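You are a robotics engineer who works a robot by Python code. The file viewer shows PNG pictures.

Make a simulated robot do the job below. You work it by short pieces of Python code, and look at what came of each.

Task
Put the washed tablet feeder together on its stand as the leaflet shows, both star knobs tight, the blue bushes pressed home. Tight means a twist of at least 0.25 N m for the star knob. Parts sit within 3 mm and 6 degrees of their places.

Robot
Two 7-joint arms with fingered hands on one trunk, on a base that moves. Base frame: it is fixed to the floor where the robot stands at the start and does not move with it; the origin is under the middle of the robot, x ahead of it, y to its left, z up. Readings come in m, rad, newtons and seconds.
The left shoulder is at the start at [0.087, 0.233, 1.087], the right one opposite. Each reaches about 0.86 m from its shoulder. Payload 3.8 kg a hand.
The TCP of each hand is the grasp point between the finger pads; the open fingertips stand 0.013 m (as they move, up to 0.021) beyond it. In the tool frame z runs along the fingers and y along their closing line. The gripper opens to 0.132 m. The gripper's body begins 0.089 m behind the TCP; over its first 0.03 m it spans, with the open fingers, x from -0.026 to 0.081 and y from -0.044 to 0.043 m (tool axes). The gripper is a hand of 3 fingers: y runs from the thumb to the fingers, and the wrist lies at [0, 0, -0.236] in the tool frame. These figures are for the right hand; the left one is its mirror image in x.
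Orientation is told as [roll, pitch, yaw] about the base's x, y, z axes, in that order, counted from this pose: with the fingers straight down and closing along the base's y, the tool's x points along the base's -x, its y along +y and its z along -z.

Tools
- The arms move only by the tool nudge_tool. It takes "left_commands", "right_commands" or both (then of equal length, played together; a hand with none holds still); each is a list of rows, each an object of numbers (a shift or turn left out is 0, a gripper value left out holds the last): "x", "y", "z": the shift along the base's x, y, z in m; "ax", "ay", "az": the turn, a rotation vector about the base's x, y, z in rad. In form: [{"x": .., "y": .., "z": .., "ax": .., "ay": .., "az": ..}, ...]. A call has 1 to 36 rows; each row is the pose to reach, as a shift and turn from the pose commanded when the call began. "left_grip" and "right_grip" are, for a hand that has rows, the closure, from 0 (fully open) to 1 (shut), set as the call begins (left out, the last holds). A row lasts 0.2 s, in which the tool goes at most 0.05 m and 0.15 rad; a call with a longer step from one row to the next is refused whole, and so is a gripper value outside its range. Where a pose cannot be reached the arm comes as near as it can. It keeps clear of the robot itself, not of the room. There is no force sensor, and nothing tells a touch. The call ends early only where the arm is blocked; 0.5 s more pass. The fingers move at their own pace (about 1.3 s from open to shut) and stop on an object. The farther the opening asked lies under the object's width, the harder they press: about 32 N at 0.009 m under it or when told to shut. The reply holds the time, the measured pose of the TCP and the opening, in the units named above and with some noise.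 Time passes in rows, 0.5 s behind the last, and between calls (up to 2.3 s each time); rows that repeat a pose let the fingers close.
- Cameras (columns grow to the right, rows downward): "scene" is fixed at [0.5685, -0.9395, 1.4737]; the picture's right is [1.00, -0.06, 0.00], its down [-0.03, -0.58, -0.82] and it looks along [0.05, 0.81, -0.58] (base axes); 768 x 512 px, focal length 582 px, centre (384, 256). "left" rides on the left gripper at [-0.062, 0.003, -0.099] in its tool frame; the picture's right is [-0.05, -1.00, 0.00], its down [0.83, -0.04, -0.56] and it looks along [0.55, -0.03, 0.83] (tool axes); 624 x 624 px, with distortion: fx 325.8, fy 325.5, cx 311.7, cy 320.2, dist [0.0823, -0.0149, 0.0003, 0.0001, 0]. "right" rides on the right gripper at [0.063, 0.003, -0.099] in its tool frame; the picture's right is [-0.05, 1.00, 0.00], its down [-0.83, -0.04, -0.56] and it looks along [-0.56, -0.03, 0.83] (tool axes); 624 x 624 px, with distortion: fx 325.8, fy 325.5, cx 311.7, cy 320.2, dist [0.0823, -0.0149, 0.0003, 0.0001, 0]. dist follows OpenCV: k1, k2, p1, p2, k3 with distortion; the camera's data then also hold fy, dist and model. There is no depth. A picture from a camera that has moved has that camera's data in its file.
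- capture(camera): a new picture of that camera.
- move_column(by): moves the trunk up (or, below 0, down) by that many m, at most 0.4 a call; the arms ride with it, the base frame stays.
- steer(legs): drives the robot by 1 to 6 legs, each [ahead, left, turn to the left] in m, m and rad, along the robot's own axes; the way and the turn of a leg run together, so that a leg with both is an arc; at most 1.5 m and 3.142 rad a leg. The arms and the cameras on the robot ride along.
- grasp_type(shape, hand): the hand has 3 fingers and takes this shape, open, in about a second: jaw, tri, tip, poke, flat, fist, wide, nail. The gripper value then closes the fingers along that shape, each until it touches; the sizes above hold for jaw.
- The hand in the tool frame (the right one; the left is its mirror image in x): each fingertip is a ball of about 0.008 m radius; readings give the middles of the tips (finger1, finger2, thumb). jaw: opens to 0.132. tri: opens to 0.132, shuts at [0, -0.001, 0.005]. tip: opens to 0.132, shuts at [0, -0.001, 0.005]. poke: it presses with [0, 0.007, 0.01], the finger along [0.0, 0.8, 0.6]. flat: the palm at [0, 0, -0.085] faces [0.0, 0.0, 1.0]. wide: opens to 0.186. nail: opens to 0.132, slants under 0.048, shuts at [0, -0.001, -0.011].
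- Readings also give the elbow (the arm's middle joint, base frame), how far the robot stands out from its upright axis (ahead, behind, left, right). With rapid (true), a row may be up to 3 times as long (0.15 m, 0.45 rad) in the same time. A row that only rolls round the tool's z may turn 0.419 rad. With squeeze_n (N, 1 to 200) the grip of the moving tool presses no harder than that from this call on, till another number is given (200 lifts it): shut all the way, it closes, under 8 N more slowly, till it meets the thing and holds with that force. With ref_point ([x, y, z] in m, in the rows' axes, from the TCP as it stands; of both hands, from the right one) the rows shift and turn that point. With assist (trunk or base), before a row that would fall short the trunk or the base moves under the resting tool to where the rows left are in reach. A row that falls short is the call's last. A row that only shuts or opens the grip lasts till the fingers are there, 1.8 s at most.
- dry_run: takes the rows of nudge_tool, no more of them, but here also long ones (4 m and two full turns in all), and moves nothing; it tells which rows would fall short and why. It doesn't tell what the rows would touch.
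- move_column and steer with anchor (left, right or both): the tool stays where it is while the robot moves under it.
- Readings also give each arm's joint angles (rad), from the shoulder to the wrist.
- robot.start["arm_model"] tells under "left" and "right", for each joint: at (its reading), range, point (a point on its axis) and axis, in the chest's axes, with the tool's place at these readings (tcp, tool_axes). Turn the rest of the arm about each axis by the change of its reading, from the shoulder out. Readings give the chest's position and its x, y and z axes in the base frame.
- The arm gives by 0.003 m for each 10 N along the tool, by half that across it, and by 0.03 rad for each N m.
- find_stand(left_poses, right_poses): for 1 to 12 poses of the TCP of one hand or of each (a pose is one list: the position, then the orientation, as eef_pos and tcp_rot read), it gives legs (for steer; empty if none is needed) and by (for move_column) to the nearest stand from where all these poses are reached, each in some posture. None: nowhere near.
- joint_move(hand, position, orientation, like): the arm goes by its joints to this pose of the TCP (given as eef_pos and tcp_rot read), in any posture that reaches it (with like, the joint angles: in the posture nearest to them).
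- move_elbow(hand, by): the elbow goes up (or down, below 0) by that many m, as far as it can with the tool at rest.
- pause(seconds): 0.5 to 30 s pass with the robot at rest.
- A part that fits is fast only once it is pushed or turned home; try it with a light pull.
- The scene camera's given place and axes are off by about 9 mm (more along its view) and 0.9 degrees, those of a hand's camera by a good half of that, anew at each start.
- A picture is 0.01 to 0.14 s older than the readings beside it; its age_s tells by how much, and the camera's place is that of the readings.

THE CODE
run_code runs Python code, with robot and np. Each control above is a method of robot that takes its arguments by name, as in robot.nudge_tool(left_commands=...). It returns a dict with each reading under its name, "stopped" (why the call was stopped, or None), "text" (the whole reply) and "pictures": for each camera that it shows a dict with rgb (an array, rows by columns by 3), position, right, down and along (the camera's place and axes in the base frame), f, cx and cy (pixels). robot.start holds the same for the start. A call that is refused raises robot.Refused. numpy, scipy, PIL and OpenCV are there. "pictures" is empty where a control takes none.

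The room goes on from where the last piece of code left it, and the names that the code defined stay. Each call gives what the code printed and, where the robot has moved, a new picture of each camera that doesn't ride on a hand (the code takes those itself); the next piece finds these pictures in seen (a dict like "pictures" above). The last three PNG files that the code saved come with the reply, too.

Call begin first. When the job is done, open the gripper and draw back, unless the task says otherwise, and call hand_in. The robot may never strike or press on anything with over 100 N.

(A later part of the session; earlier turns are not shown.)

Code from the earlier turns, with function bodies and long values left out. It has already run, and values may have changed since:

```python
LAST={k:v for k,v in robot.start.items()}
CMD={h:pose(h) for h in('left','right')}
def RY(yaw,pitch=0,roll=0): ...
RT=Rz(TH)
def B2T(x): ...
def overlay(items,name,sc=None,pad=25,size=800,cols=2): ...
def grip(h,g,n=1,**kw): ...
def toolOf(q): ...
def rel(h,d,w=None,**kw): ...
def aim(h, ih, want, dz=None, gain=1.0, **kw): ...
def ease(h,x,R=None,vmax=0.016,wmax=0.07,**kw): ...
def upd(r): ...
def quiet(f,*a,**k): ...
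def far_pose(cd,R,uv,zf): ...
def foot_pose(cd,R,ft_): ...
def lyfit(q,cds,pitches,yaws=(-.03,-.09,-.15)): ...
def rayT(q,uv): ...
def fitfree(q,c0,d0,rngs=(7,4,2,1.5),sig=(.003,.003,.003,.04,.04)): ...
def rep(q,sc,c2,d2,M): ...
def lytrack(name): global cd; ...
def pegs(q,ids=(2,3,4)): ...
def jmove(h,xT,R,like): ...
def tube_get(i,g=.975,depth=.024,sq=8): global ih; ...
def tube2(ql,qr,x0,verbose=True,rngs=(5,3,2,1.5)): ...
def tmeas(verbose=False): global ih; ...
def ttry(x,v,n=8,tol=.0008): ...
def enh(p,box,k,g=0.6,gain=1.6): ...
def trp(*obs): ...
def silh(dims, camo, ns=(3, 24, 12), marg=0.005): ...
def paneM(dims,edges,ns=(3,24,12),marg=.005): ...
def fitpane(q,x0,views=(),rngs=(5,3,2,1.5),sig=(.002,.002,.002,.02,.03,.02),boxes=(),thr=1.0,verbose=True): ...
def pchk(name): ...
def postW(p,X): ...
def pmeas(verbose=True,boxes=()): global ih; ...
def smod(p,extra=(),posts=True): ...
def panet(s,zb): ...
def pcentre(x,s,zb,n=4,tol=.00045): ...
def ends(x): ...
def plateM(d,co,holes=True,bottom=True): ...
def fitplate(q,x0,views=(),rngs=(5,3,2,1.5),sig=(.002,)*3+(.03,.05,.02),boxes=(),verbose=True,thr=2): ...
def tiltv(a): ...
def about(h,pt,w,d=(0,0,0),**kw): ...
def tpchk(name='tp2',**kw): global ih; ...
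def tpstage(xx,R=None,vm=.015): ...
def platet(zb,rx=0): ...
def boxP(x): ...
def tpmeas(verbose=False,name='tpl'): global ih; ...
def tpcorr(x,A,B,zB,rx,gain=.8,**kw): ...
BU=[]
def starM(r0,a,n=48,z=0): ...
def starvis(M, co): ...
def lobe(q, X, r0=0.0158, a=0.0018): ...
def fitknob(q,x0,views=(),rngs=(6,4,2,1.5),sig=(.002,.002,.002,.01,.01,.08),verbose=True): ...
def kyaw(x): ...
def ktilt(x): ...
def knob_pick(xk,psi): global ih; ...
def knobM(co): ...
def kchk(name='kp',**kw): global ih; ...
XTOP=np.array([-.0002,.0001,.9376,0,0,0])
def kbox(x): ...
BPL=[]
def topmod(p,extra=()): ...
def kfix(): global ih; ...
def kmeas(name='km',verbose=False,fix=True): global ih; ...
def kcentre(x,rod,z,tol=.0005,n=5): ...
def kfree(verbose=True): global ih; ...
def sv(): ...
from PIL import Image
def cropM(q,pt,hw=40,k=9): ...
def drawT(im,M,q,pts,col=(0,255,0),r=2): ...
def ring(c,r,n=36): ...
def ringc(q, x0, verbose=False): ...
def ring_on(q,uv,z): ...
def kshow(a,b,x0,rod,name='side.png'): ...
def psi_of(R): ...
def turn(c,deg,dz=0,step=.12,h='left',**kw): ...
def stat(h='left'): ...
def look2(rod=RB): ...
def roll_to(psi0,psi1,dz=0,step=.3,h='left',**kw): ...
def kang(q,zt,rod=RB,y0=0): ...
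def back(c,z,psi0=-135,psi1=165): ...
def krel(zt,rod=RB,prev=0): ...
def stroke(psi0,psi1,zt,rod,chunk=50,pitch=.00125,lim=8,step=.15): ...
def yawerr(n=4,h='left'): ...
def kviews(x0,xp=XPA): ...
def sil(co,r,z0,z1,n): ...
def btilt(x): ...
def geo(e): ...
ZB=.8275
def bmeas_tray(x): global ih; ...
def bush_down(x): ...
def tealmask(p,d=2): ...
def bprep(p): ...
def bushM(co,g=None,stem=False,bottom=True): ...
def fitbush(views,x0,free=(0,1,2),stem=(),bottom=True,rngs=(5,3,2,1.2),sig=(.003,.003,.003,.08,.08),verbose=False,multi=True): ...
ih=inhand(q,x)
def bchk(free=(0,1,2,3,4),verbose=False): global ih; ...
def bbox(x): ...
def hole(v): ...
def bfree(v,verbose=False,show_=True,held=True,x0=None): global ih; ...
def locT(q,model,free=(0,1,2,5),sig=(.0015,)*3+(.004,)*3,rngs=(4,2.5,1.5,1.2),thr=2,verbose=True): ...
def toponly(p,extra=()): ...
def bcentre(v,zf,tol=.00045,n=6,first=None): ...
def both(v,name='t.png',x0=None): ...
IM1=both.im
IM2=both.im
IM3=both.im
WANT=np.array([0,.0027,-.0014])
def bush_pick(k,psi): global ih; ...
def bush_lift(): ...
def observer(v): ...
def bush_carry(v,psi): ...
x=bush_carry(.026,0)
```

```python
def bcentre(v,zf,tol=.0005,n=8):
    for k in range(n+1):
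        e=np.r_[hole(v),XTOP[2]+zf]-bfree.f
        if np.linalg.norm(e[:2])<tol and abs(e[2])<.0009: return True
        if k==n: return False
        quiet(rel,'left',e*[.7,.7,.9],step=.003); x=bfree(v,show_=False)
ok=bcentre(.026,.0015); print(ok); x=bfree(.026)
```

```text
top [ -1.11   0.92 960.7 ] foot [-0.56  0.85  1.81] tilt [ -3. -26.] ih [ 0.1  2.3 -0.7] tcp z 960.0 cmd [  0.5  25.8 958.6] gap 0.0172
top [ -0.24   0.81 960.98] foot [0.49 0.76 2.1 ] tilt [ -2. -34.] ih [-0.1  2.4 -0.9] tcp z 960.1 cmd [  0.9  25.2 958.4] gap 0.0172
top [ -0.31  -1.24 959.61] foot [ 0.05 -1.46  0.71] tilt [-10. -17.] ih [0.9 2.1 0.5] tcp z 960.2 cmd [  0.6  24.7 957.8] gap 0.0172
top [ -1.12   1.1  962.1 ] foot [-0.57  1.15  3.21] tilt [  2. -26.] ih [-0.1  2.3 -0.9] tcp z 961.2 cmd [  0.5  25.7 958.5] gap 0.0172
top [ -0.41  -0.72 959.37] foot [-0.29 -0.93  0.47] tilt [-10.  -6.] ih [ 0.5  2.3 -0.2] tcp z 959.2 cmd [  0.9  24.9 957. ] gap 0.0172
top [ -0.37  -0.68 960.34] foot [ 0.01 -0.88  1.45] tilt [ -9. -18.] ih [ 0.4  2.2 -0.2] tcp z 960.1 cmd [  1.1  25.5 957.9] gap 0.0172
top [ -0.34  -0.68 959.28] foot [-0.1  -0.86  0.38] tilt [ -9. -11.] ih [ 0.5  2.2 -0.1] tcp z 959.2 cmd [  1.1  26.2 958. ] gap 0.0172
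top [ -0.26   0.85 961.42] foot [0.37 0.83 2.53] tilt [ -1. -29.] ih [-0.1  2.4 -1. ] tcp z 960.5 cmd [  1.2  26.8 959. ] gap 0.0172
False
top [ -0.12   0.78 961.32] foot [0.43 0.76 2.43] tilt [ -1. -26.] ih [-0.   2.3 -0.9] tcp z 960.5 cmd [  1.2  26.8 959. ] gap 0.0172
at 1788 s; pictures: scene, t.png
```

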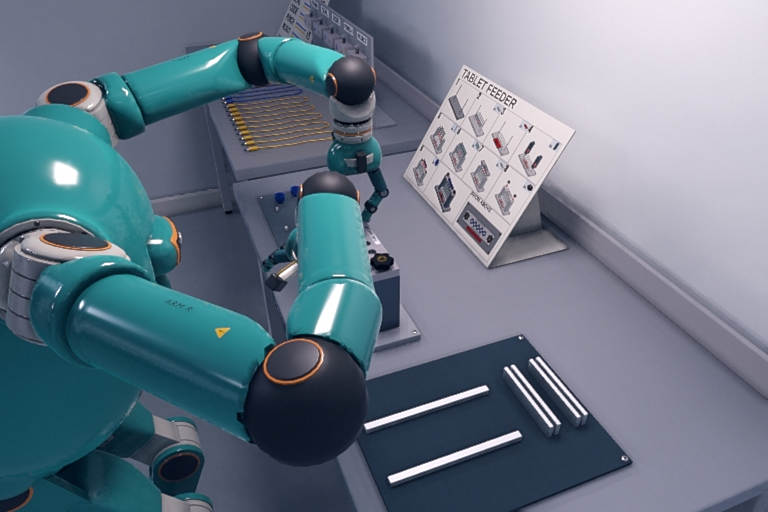

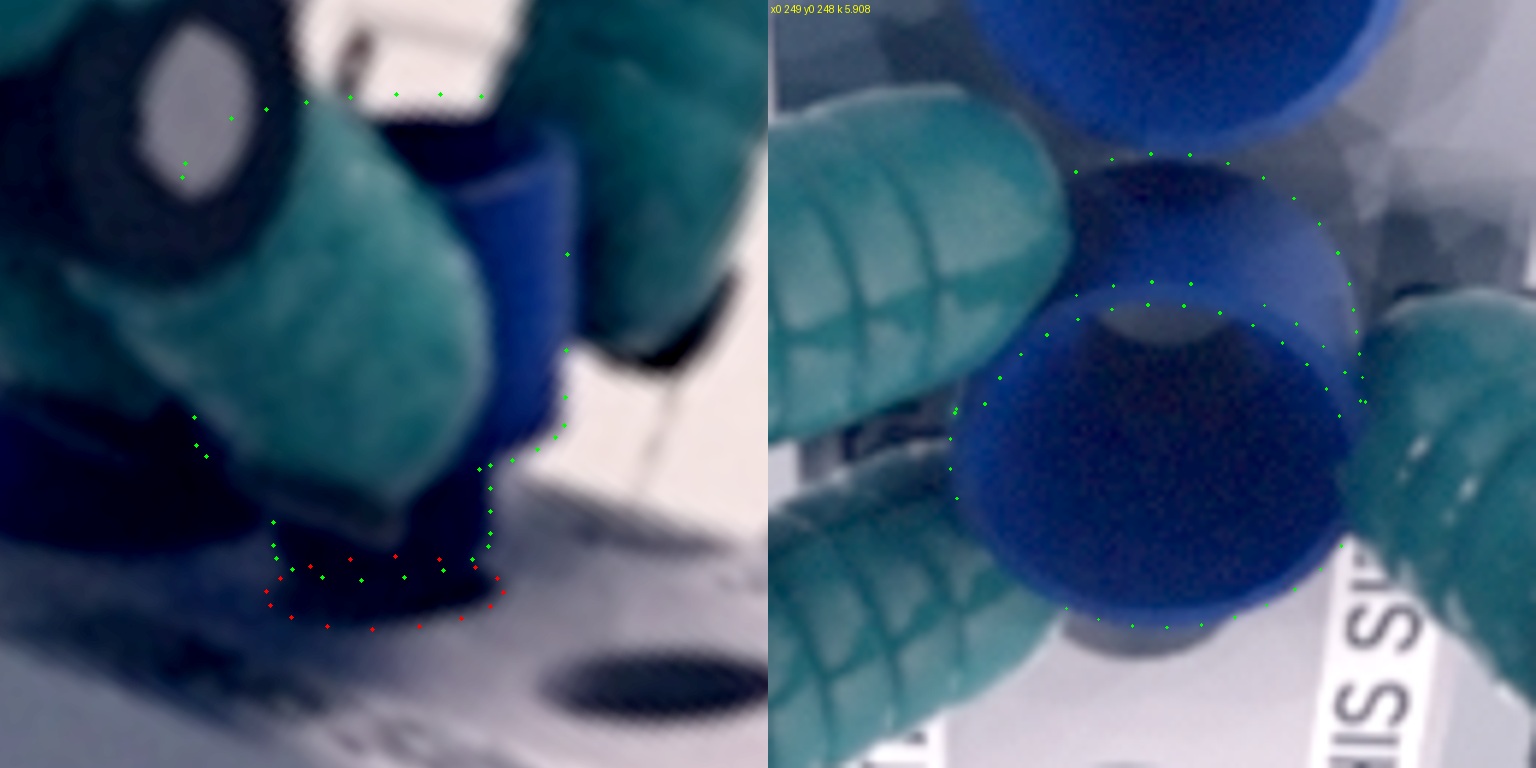

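```python
quiet(rel,'left',(-.0002,-.0005,-.003),step=.001); x=bfree(.026,show_=False)
if bfree.f[2]-XTOP[2]<.0003 and np.linalg.norm(btilt(x))<.12:
    quiet(rel,'left',(0,0,-.002),step=.001)
x=bfree(.026); stat()
```

```text
top [ -0.05   0.88 958.67] foot [ 0.59  0.8  -0.22] tilt [ -4. -30.] ih [-0.1  2.3 -0.9] tcp z 957.8 cmd [  1.   26.3 956. ] gap 0.0172
top [ -0.64   0.63 957.02] foot [ 0.34  0.65 -1.86] tilt [  1. -46.] ih [ 0.1  2.9 -1.2] tcp z 955.8 cmd [  1.   26.3 954. ] gap 0.0147
cmd [  1.   26.3 954. ] psi -270.0 err [ 1.9 -0.6  1.3] [ 3. -5. -0.] gap 0.0147 roll [4.363, -1.571]
at 1791 s; pictures: scene, t.png
```

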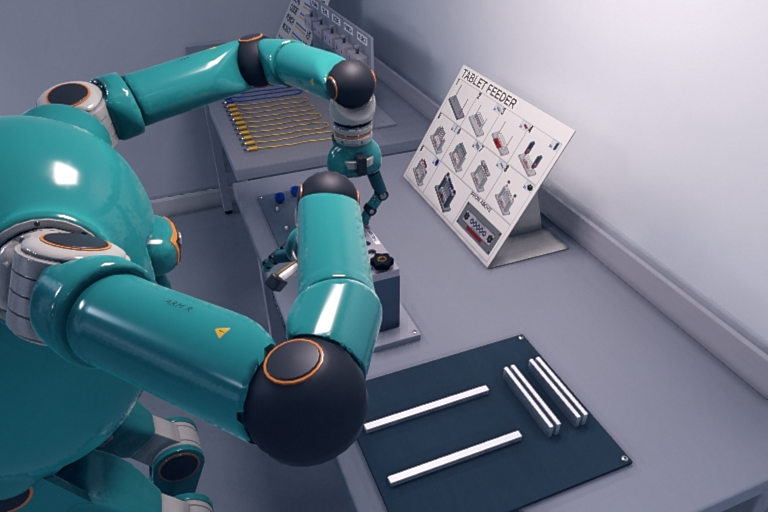

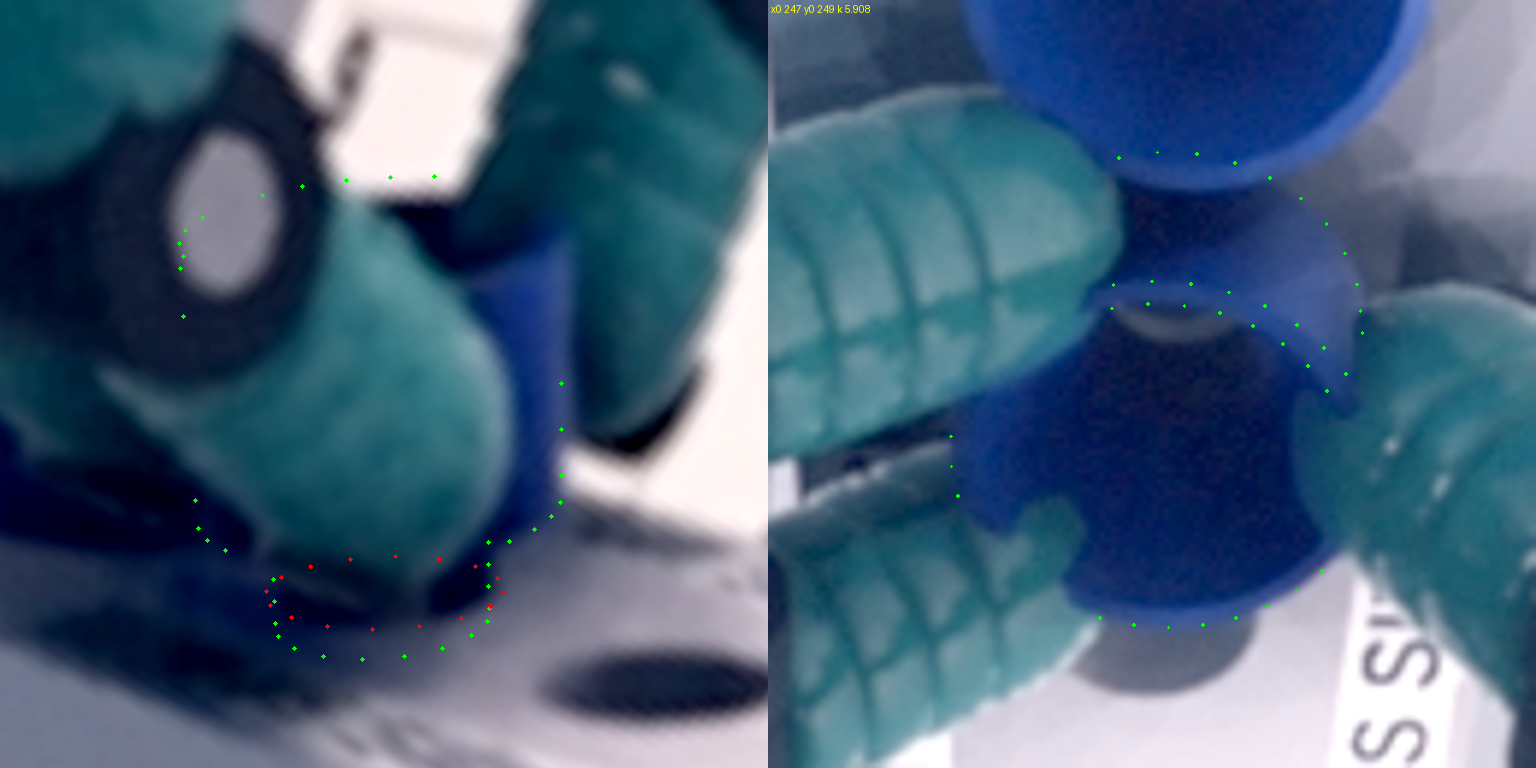

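```python
def bush_press(v,F=(0.964,0.958,0.952)):
    quiet(ease,'left',np.r_[hole(v)+[.001,0],.975],vmax=.008)
    quiet(ease,'left',np.r_[hole(v)+[-.0008,-.0037],.975],RY(0),wmax=.14,grip=1,squeeze_n=200)
    a,b=both(v); I0=both.im
    e=hole(v)-both.c[:2]; quiet(rel,'left',np.r_[e*.8,0]+[0,0,-.008],step=.003); a,b=both(v); z0=both.t[2]-B2T(CMD['left'][0])[2]
    e=hole(v)-both.c[:2]
    if np.linalg.norm(e)>.0012: quiet(rel,'left',np.r_[e*.7,0],step=.003); a,b=both(v)
    for z in F:
        quiet(rel,'left',(0,0,z-B2T(CMD['left'][0])[2]),step=.0012); a,b=both(v); print('force ~',round((both.t[2]-B2T(CMD['left'][0])[2]-z0)/.0003,1))
    I1=both.im
    quiet(ease,'left',B2T(CMD['left'][0])*[1,1,0]+[0,0,.976],vmax=.006); a,b=both(v); I2=both.im
    Image.fromarray(np.hstack([I0[200:720,130:640],I1[200:720,130:640],I2[200:720,130:640]])).save('cmp.png')
grip('left',.78,n=3); upd(robot.pause(seconds=.5))
x=bfree(.026,held=False,x0=np.r_[hole(.026),.9527,0,0,0])
assert abs(x[2]-.9527)<.0015
bush_press(.026)
```

```text
top [ -0.27   1.05 952.71] foot [-0.43  1.12 -6.19] tilt [3. 7.] ih [ 0.1  2.9 -1.2] tcp z 955.8 cmd [  1.   26.3 954. ] gap 0.0297
tcp [  0.8  22.  976.2] cmd [ -1.   22.4 975. ] dz 1.2 tips centre off [ 1.  -0.4] tips [[-11.7, -0.6, 1.6], [12.0, -0.2, 3.1], [0.3, 0.8, -0.3]]
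tcp [  0.8  22.1 968.6] cmd [ -1.8  22.7 967. ] dz 1.6 tips centre off [ 1.  -0.3] tips [[-11.7, -0.6, 1.6], [12.0, -0.2, 3.1], [0.3, 0.8, -0.3]]
tcp [  0.8  22.1 965.4] cmd [ -1.8  22.7 964. ] dz 1.4 tips centre off [ 1.  -0.3] tips [[-11.7, -0.6, 1.6], [12.0, -0.2, 3.1], [0.3, 0.8, -0.3]]
force ~ -0.7
tcp [  1.   23.5 962.9] cmd [ -1.8  22.7 958. ] dz 4.9 tips centre off [1.2 1.1] tips [[-12.1, -2.9, 2.1], [12.2, -2.4, 0.8], [0.3, 0.8, -0.3]]
force ~ 10.9
tcp [  1.   24.2 961.7] cmd [ -1.8  22.7 952. ] dz 9.7 tips centre off [1.3 1.8] tips [[-11.2, -3.5, 1.4], [12.2, -2.4, 0.8], [-0.1, 1.6, -0.7]]
force ~ 27.0
tcp [  0.4  21.6 977.6] cmd [ -1.8  22.7 976. ] dz 1.6 tips centre off [ 0.6 -0.8] tips [[-11.2, -3.5, 1.4], [12.2, -2.4, 0.8], [-0.1, 1.6, -0.7]]
at 1808 s; pictures: scene, t.png, cmp.png
```

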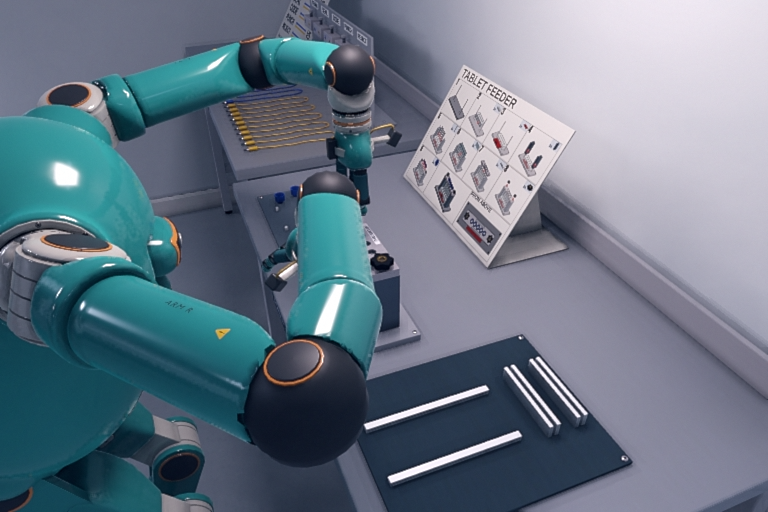

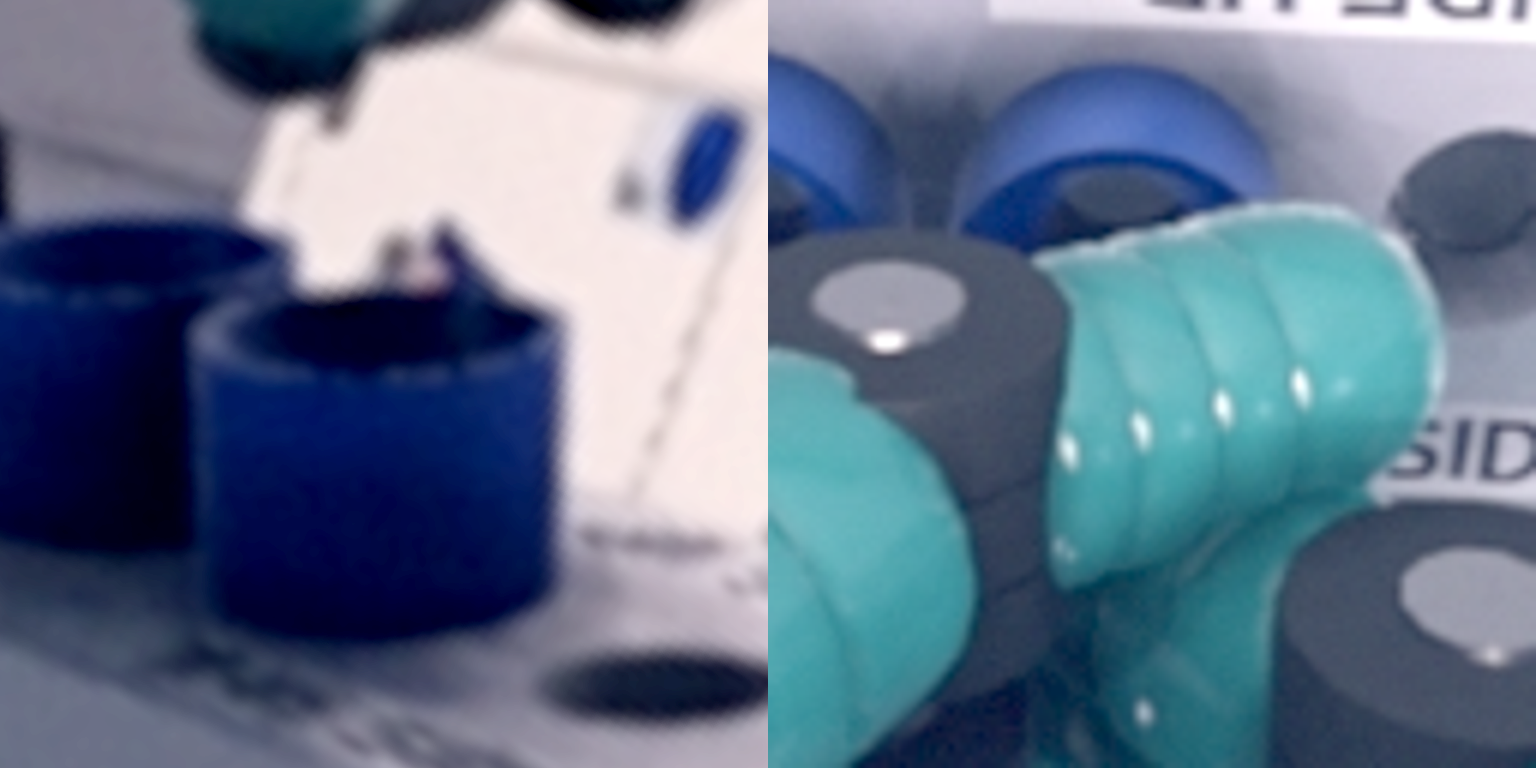

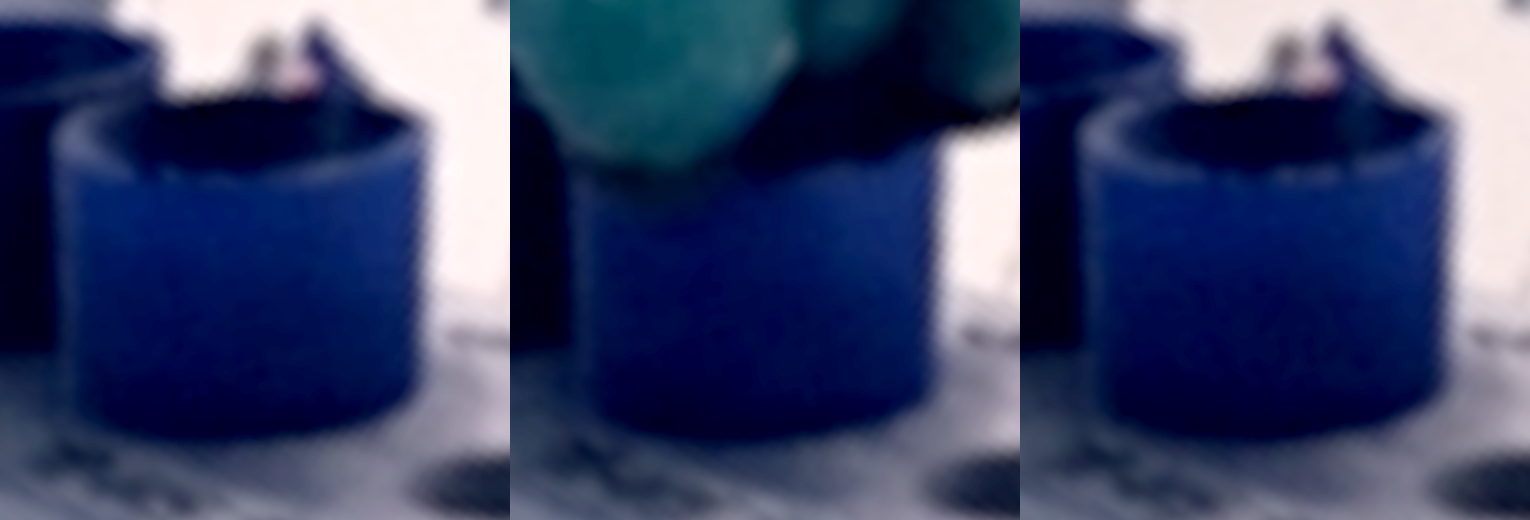

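```python
def bush_pull(v):
    quiet(ease,'left',np.r_[hole(v)+[.0013,0],.975],RY(90),wmax=.14,grip=.76)
    quiet(ease,'left',np.r_[hole(v)+[.0013,0],.960],vmax=.008); a,b=both(v)
    e=hole(v)+[-.0005,0]-both.c[:2]; quiet(rel,'left',np.r_[e*.7,.9535-both.t[2]],step=.003); a,b=both(v)
    grip('left',.91,n=4,squeeze_n=5); a,b=both(v); I0=both.im; t0=both.t; print(LAST['left_finger_gap'])
    quiet(rel,'left',(0,0,.0035),step=.001); a,b=both(v); I1=both.im; t1=both.t; print(LAST['left_finger_gap'])
    grip('left',.76,n=3); a,b=both(v); I2=both.im; t2=both.t
    print('hand rose',round((t1[2]-t0[2])*1000,1),'sprang on release',round((t2[2]-t1[2])*1000,1))
    Image.fromarray(np.hstack([I0[200:720,130:640],I1[200:720,130:640],I2[200:720,130:640]])).save('cmp.png')
bush_pull(.026)
```

```text
tcp [  0.5  25.9 962. ] cmd [  1.1  26.1 960. ] dz 2.0 tips centre off [-3.  -0.2] tips [[-12.2, 22.7, 5.6], [12.6, 23.3, 4.3], [0.0, -25.4, 4.0]]
tcp [  2.9  26.4 954.9] cmd [  2.9  26.2 951.5] dz 3.4 tips centre off [-0.6  0.3] tips [[-12.2, 22.7, 5.6], [12.6, 23.3, 4.3], [0.0, -25.4, 4.0]]
tcp [  2.8  25.8 954.3] cmd [  2.9  26.2 951.5] dz 2.8 tips centre off [-0.7 -0.3] tips [[-11.7, 17.1, 5.0], [12.1, 15.1, 4.6], [-0.5, -14.6, 4.1]]
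0.0163
tcp [  3.1  26.3 956.5] cmd [  2.9  26.2 955. ] dz 1.6 tips centre off [-0.4  0.2] tips [[-11.6, 16.4, 6.1], [12.1, 15.1, 4.6], [-0.5, -14.6, 4.1]]
0.0136
tcp [  3.   26.4 957. ] cmd [  2.9  26.2 955. ] dz 2.1 tips centre off [-0.5  0.3] tips [[-12.3, 23.7, 5.7], [12.5, 24.4, 5.0], [-0.2, -24.6, 4.3]]
hand rose 2.3 sprang on release 0.5
at 1821 s; pictures: scene, t.png, cmp.png
```

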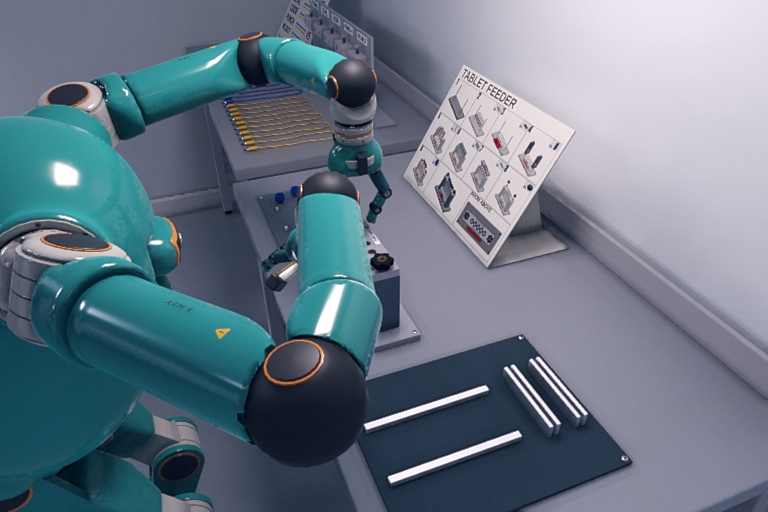

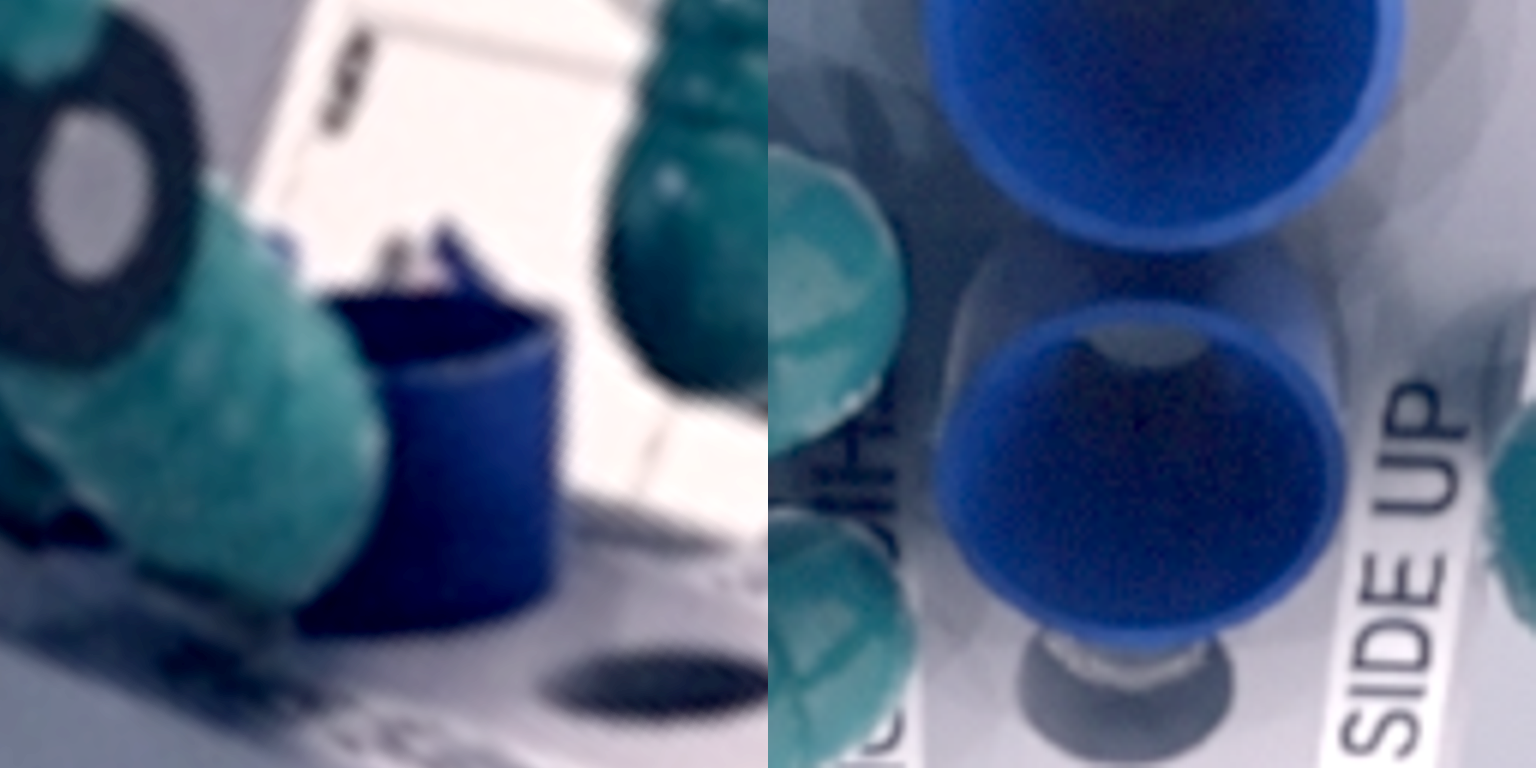

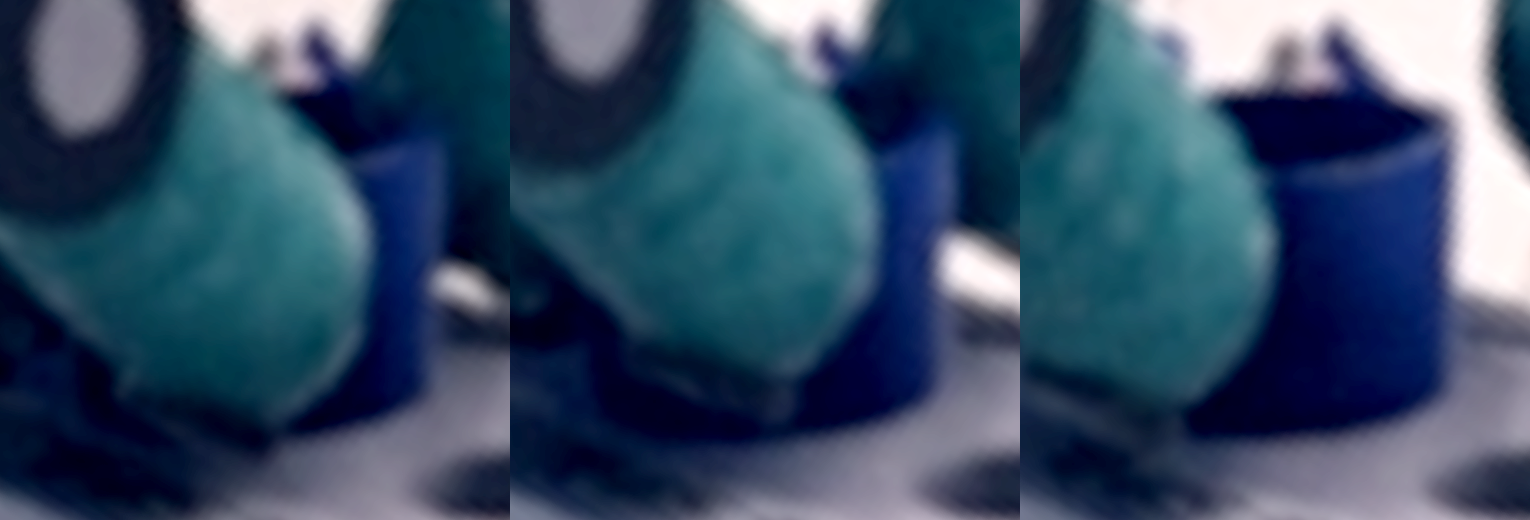

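```python
def bush_pull(v,first=True):
    if first:
        quiet(ease,'left',np.r_[hole(v)+[.002,0],.975],RY(90),wmax=.14,grip=.76)
        quiet(ease,'left',np.r_[hole(v)+[.002,0],.958],vmax=.008)
    a,b=quiet(both,v) if False else both(v)
    for k in range(3):
        e=np.r_[hole(v)+[-.0005,0]-both.c[:2],.9527-both.t[2]]
        if np.linalg.norm(e[:2])<.001 and abs(e[2])<.0006: break
        quiet(rel,'left',e*[.7,.7,.85],step=.003); a,b=both(v)
    grip('left',.90,n=4,squeeze_n=6); a,b=both(v); I0=both.im; t0=both.t; print(LAST['left_finger_gap'])
    quiet(rel,'left',(0,0,.003),step=.001); a,b=both(v); I1=both.im; t1=both.t; print(LAST['left_finger_gap'])
    grip('left',.76,n=3); a,b=both(v); I2=both.im; t2=both.t
    print('hand rose',round((t1[2]-t0[2])*1000,1),'sprang on release',round((t2[2]-t1[2])*1000,1))
    Image.fromarray(np.hstack([I0[200:720,130:640],I1[200:720,130:640],I2[200:720,130:640]])).save('cmp.png')
bush_pull(.026,False)
```

```text
tcp [  3.   26.4 957. ] cmd [  2.9  26.2 955. ] dz 2.1 tips centre off [-0.5  0.3] tips [[-12.3, 23.7, 5.7], [12.5, 24.4, 5.0], [-0.2, -24.6, 4.3]]
tcp [  2.1  26.6 953.6] cmd [  2.9  26.  951.3] dz 2.3 tips centre off [-1.4  0.5] tips [[-12.3, 23.7, 5.7], [12.5, 24.4, 5.0], [-0.2, -24.6, 4.3]]
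tcp [  3.4  26.1 953.3] cmd [  3.5  25.7 950.5] dz 2.8 tips centre off [-0.1  0. ] tips [[-12.3, 23.7, 5.7], [12.5, 24.4, 5.0], [-0.2, -24.6, 4.3]]
tcp [  3.3  26.  953. ] cmd [  3.5  25.7 950.5] dz 2.5 tips centre off [-0.2 -0. ] tips [[-12.1, 13.7, 4.9], [11.8, 15.4, 4.9], [-0.4, -15.3, 2.6]]
0.0137
tcp [  4.3  26.  955.1] cmd [  3.5  25.7 953.5] dz 1.6 tips centre off [ 0.8 -0.1] tips [[-12.1, 14.7, 6.5], [12.1, 14.7, 5.4], [0.1, -12.7, 3.9]]
0.012
tcp [  4.5  25.9 955.4] cmd [  3.5  25.7 953.5] dz 1.9 tips centre off [ 1.  -0.2] tips [[-12.7, 24.1, 5.3], [11.7, 23.4, 4.8], [0.2, -24.9, 3.7]]
hand rose 2.1 sprang on release 0.3
at 1830 s; pictures: scene, t.png, cmp.png
```

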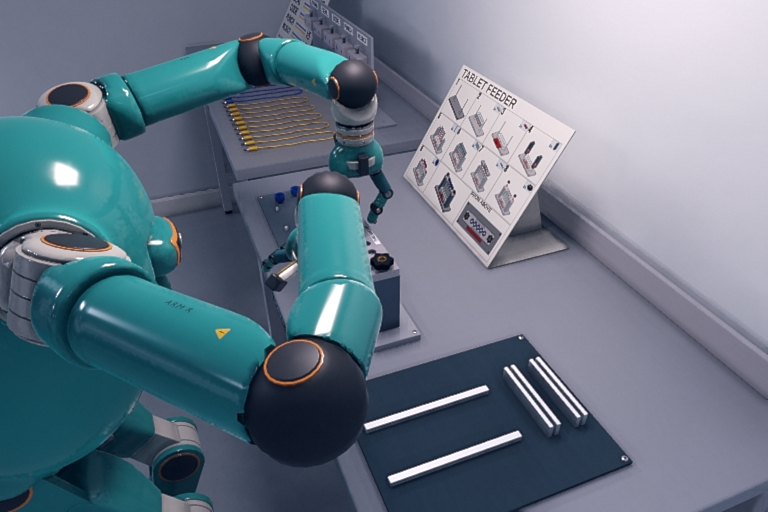

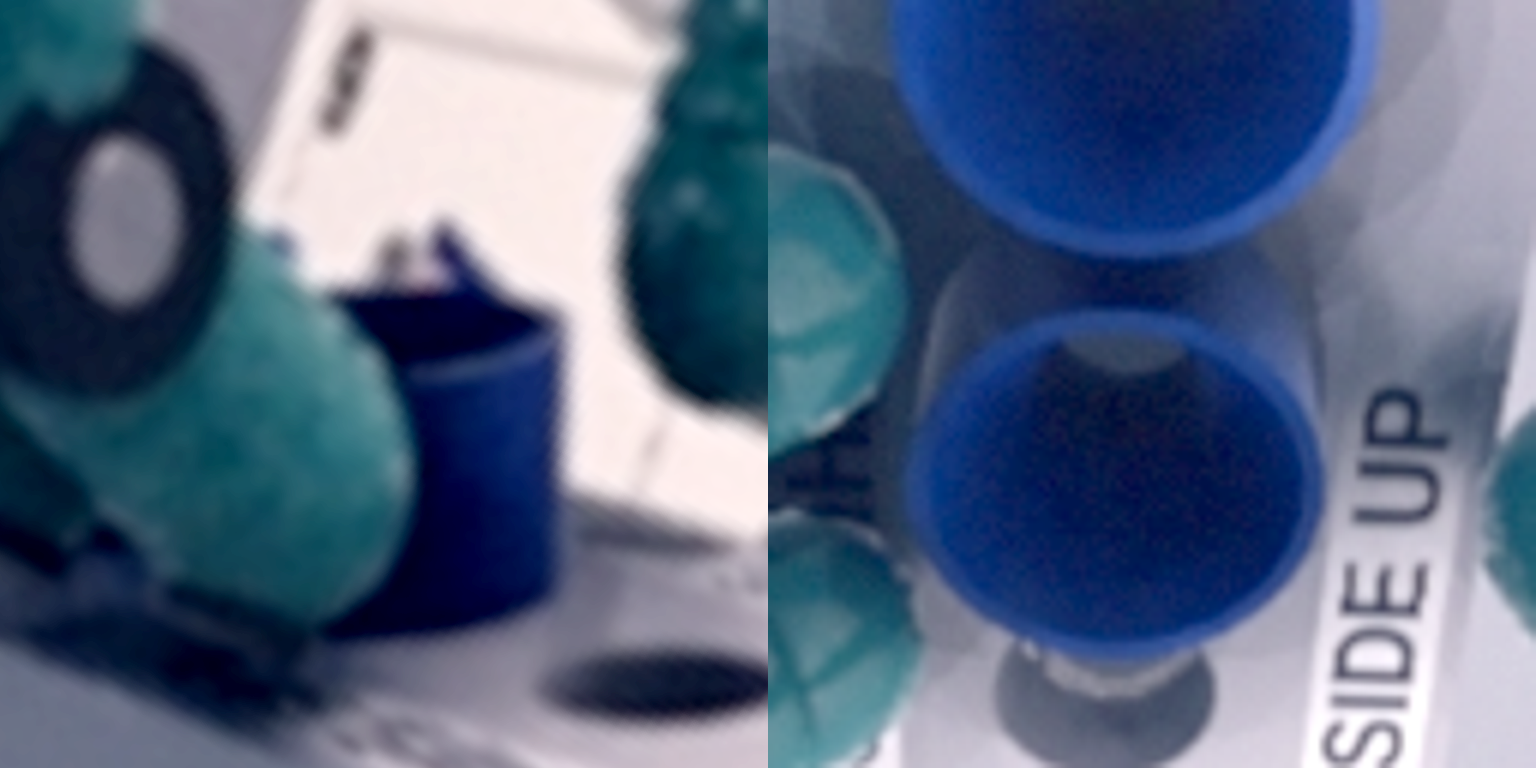

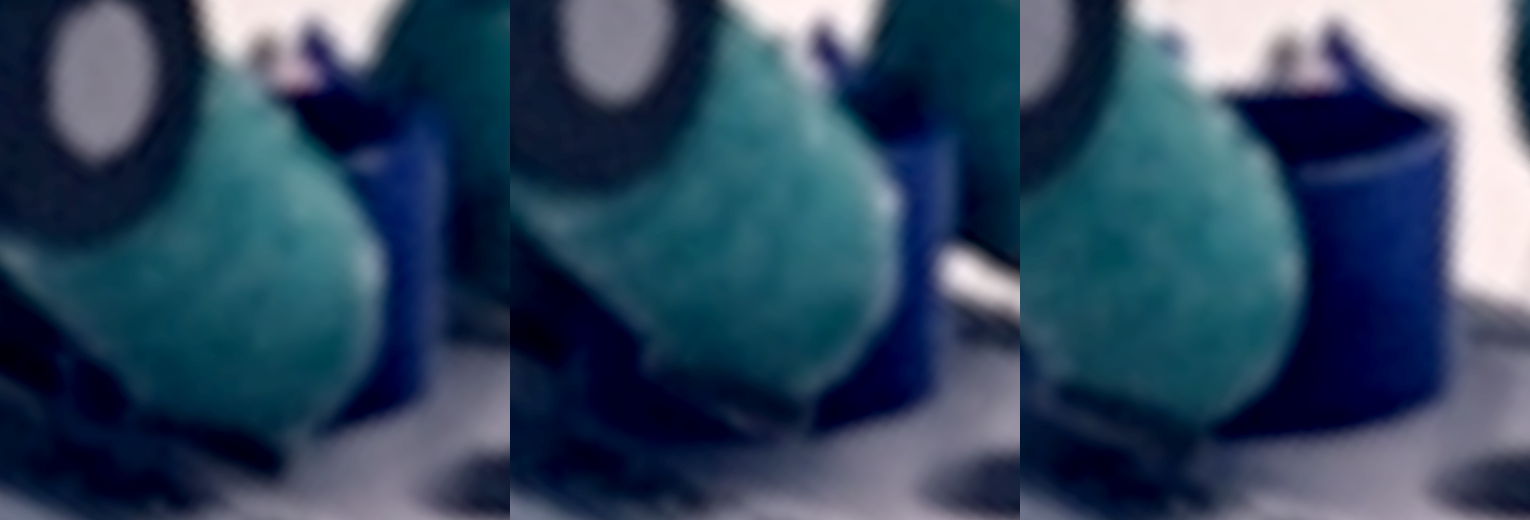

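```python
BPL.append(bbox(np.r_[hole(.026),.9525,0,0,0]))
p=B2T(CMD['left'][0]); quiet(ease,'left',(p[0],p[1],.99),vmax=.012); observer(0)
x=bush_pick(2,0)
```

```text
bush [ -5.1 324.4 827.5] ih [ 1.3  1.7 17.5]
bush [ -5.5 324.4 827.5] ih [-0.2  3.2  9.4]
bush [ -5.  324.  827.5] ih [0.3 1.1 0.8]
bush [ -5.6 324.6 827.5] ih [ 0.1  2.5 -1.2]
at 1843 s; pictures: scene, leftv.png
```

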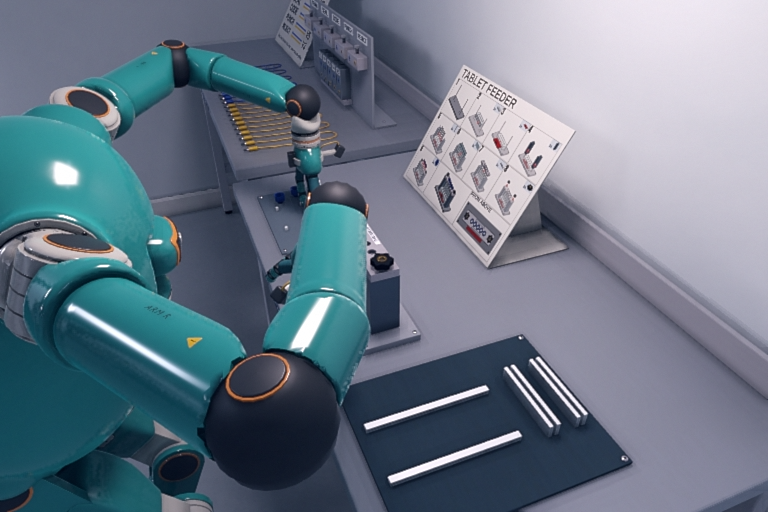

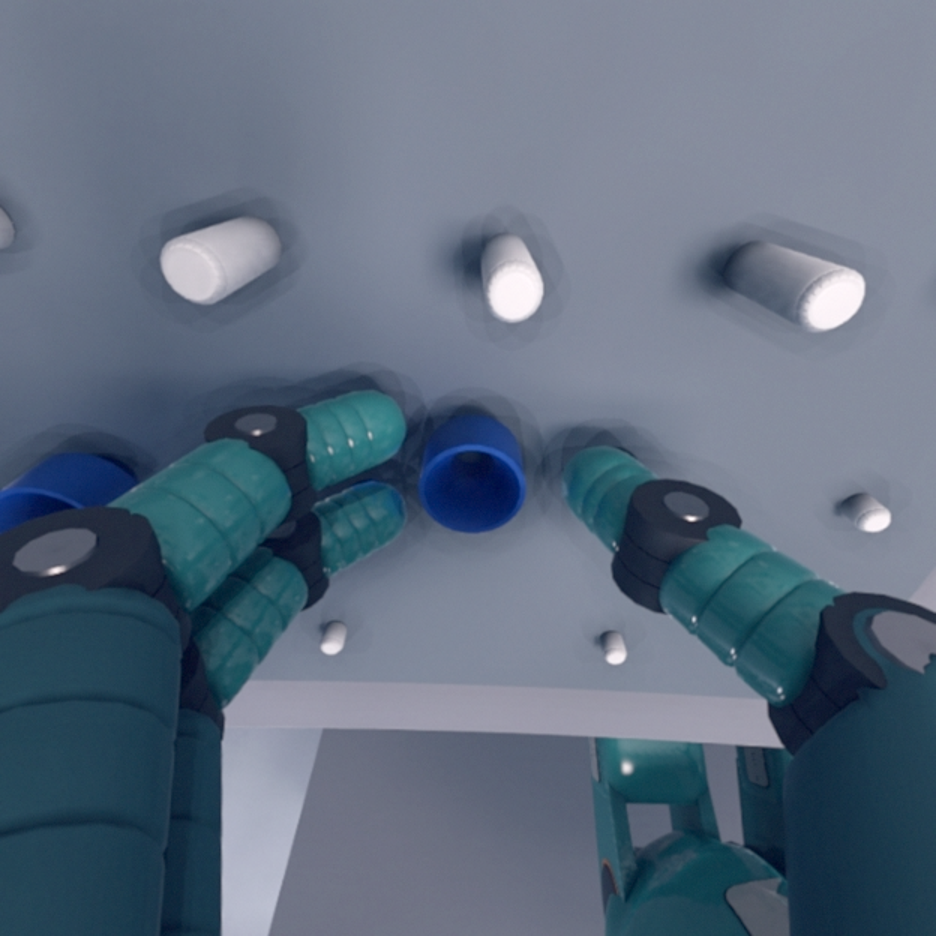

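```python
x=bush_lift(); x=bush_carry(0,0)
ok=bcentre(0,.002,tol=.0007,n=6); print(ok); x=bfree(0)
```

```text
[[-0.0125, 0.0131, 0.0048], [0.0122, 0.0149, 0.0056], [0.0001, -0.016, 0.0029]]
pos [ -6.1 325.1 828. ] tilt [-21.  -3.] ih [ 0.6  3.  -1.7] gap 0.0168 n 43
pos [ -6.1 324.4 832.6] tilt [-39.  38.] ih [ 1.1  3.  -0.6] gap 0.0161 n 41
pos [ -6.8 323.1 857.1] tilt [-31.  48.] ih [ 1.2  2.9 -0.4] gap 0.0159 n 44
pos [ -4.6 242.8 931.1] tilt [-54.  59.] ih [ 0.9  2.  -0. ] gap 0.0149 n 49
pos [ -0.9 159.2 996.7] tilt [-86. -27.] ih [ 0.2  2.2 -1.1] gap 0.0149 n 44
pos [  0.6  -2.  990.9] tilt [-86. -17.] ih [0.9 2.1 0.1] gap 0.0149 n 50
loc n 57 med 0.15 e [ 0.8  0.8  2.1 -2.9] sd [0.07 0.28 0.21 0.73]
loc n 177 med 0.24 e [-1.3  0.2 -0.5 -0.4 -2.8 -4.5] sd [0.42 0.39 0.36 1.24 1.76 1.55]
score 53.0 of 134
top [  0.78  -0.77 969.64] foot [ 0.98 -2.43 10.8 ] tilt [-78. -10.] ih [ 0.6  2.1 -0.3] tcp z 969.3 cmd [  1.3  -1.  967. ] gap 0.0148
top [  0.56   1.03 962.38] foot [ 0.83 -0.67  3.55] tilt [-80. -13.] ih [ 0.6  2.1 -0.4] tcp z 962.0 cmd [  0.6   0.7 959.1] gap 0.0148
top [ -0.5    1.57 961.52] foot [-0.01 -0.13  2.69] tilt [-80. -23.] ih [ 0.6  2.1 -0.4] tcp z 961.1 cmd [  0.    1.2 957.7] gap 0.0148
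True
top [ -0.42   1.54 960.5 ] foot [-0.14 -0.14  1.67] tilt [-79. -13.] ih [ 0.6  2.  -0.4] tcp z 960.1 cmd [  0.    1.2 957.7] gap 0.0148
at 1864 s; pictures: scene, ov.png, t.png
```

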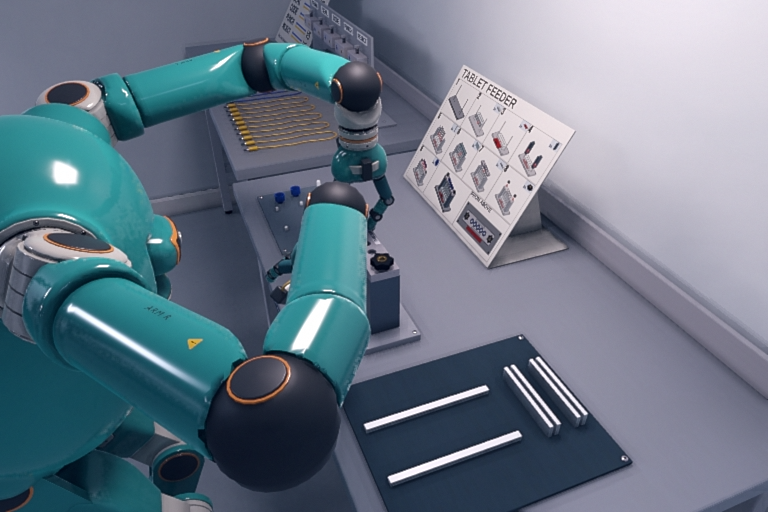

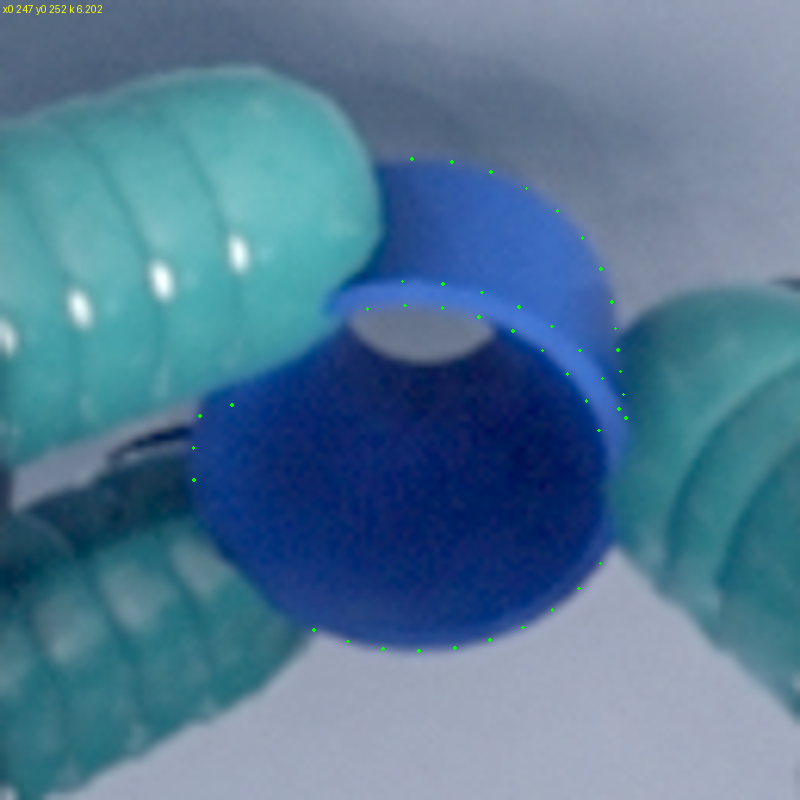

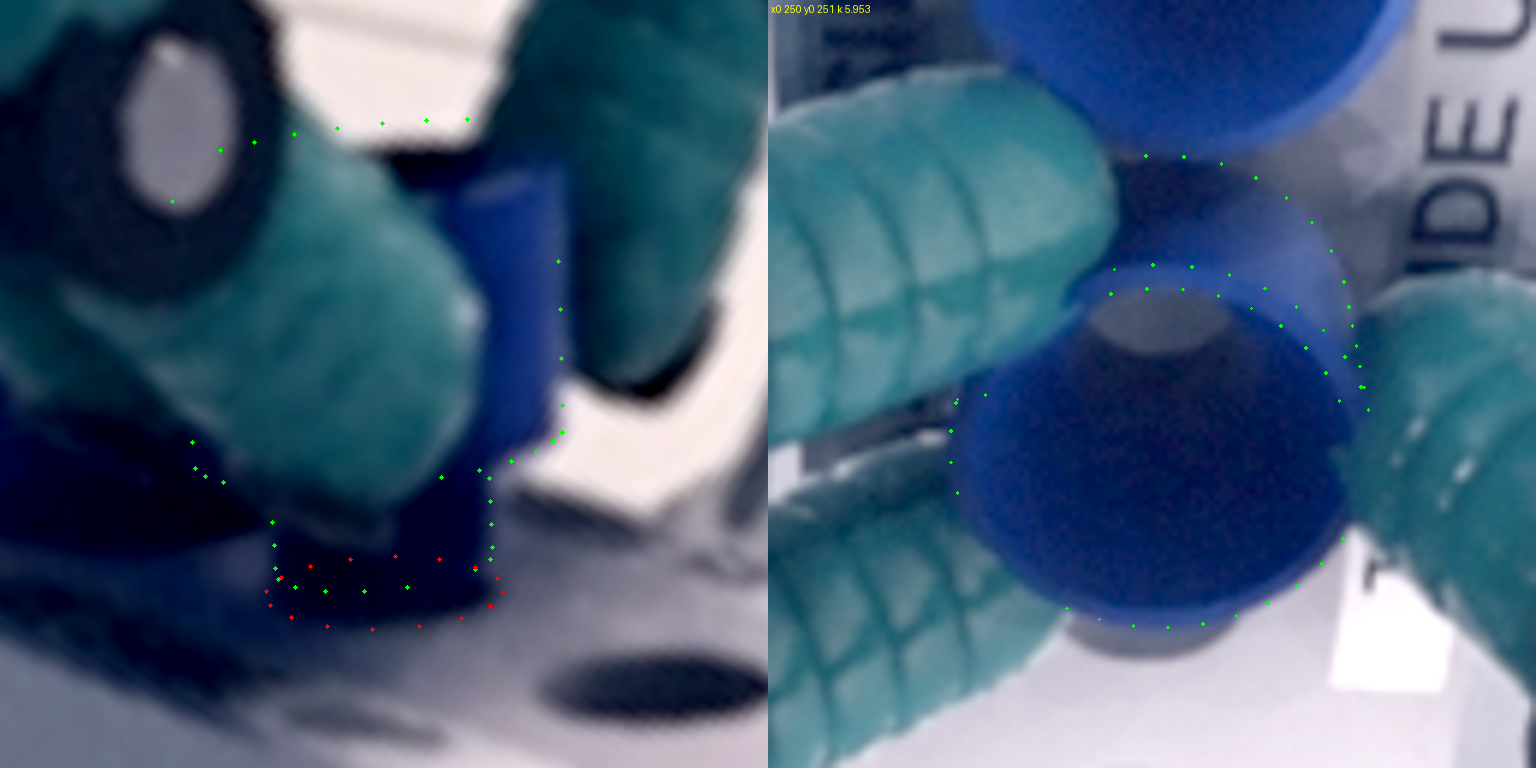

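```python
quiet(rel,'left',(0,0,.001),step=.001)
fc=B2T(CMD['left'][0])+(bfree.f-B2T(toolOf(bfree.a)[0]))
about('left',fc,(.065,0,0),wmax=.03); x=bfree(0,show_=False)
ok=bcentre(0,.002,tol=.0007,n=6); print(ok); x=bfree(0)
```

```text
top [ -1.01   0.76 962.61] foot [-0.63  0.45  3.72] tilt [-14. -18.] ih [ 0.5  2.1 -0.6] tcp z 962.1 cmd [  0.   -0.2 958.8] gap 0.0148
top [ -1.11   0.78 960.59] foot [-0.73  0.49  1.69] tilt [-14. -17.] ih [ 0.4  2.1 -0.7] tcp z 959.9 cmd [  0.5  -0.5 957.2] gap 0.0148
top [ -0.42  -0.64 960.49] foot [-0.19 -0.96  1.6 ] tilt [-15. -11.] ih [ 0.7  2.  -0.3] tcp z 960.2 cmd [  1.   -0.9 957.5] gap 0.0148
top [  0.05   0.94 960.77] foot [0.28 0.63 1.87] tilt [-14. -10.] ih [ 0.5  2.1 -0.6] tcp z 960.2 cmd [  1.1  -0.2 957.9] gap 0.0148
True
top [  0.11   0.92 960.84] foot [0.33 0.62 1.94] tilt [-14. -10.] ih [ 0.4  2.  -0.7] tcp z 960.2 cmd [  1.1  -0.2 957.9] gap 0.0148
at 1870 s; pictures: scene, t.png
```

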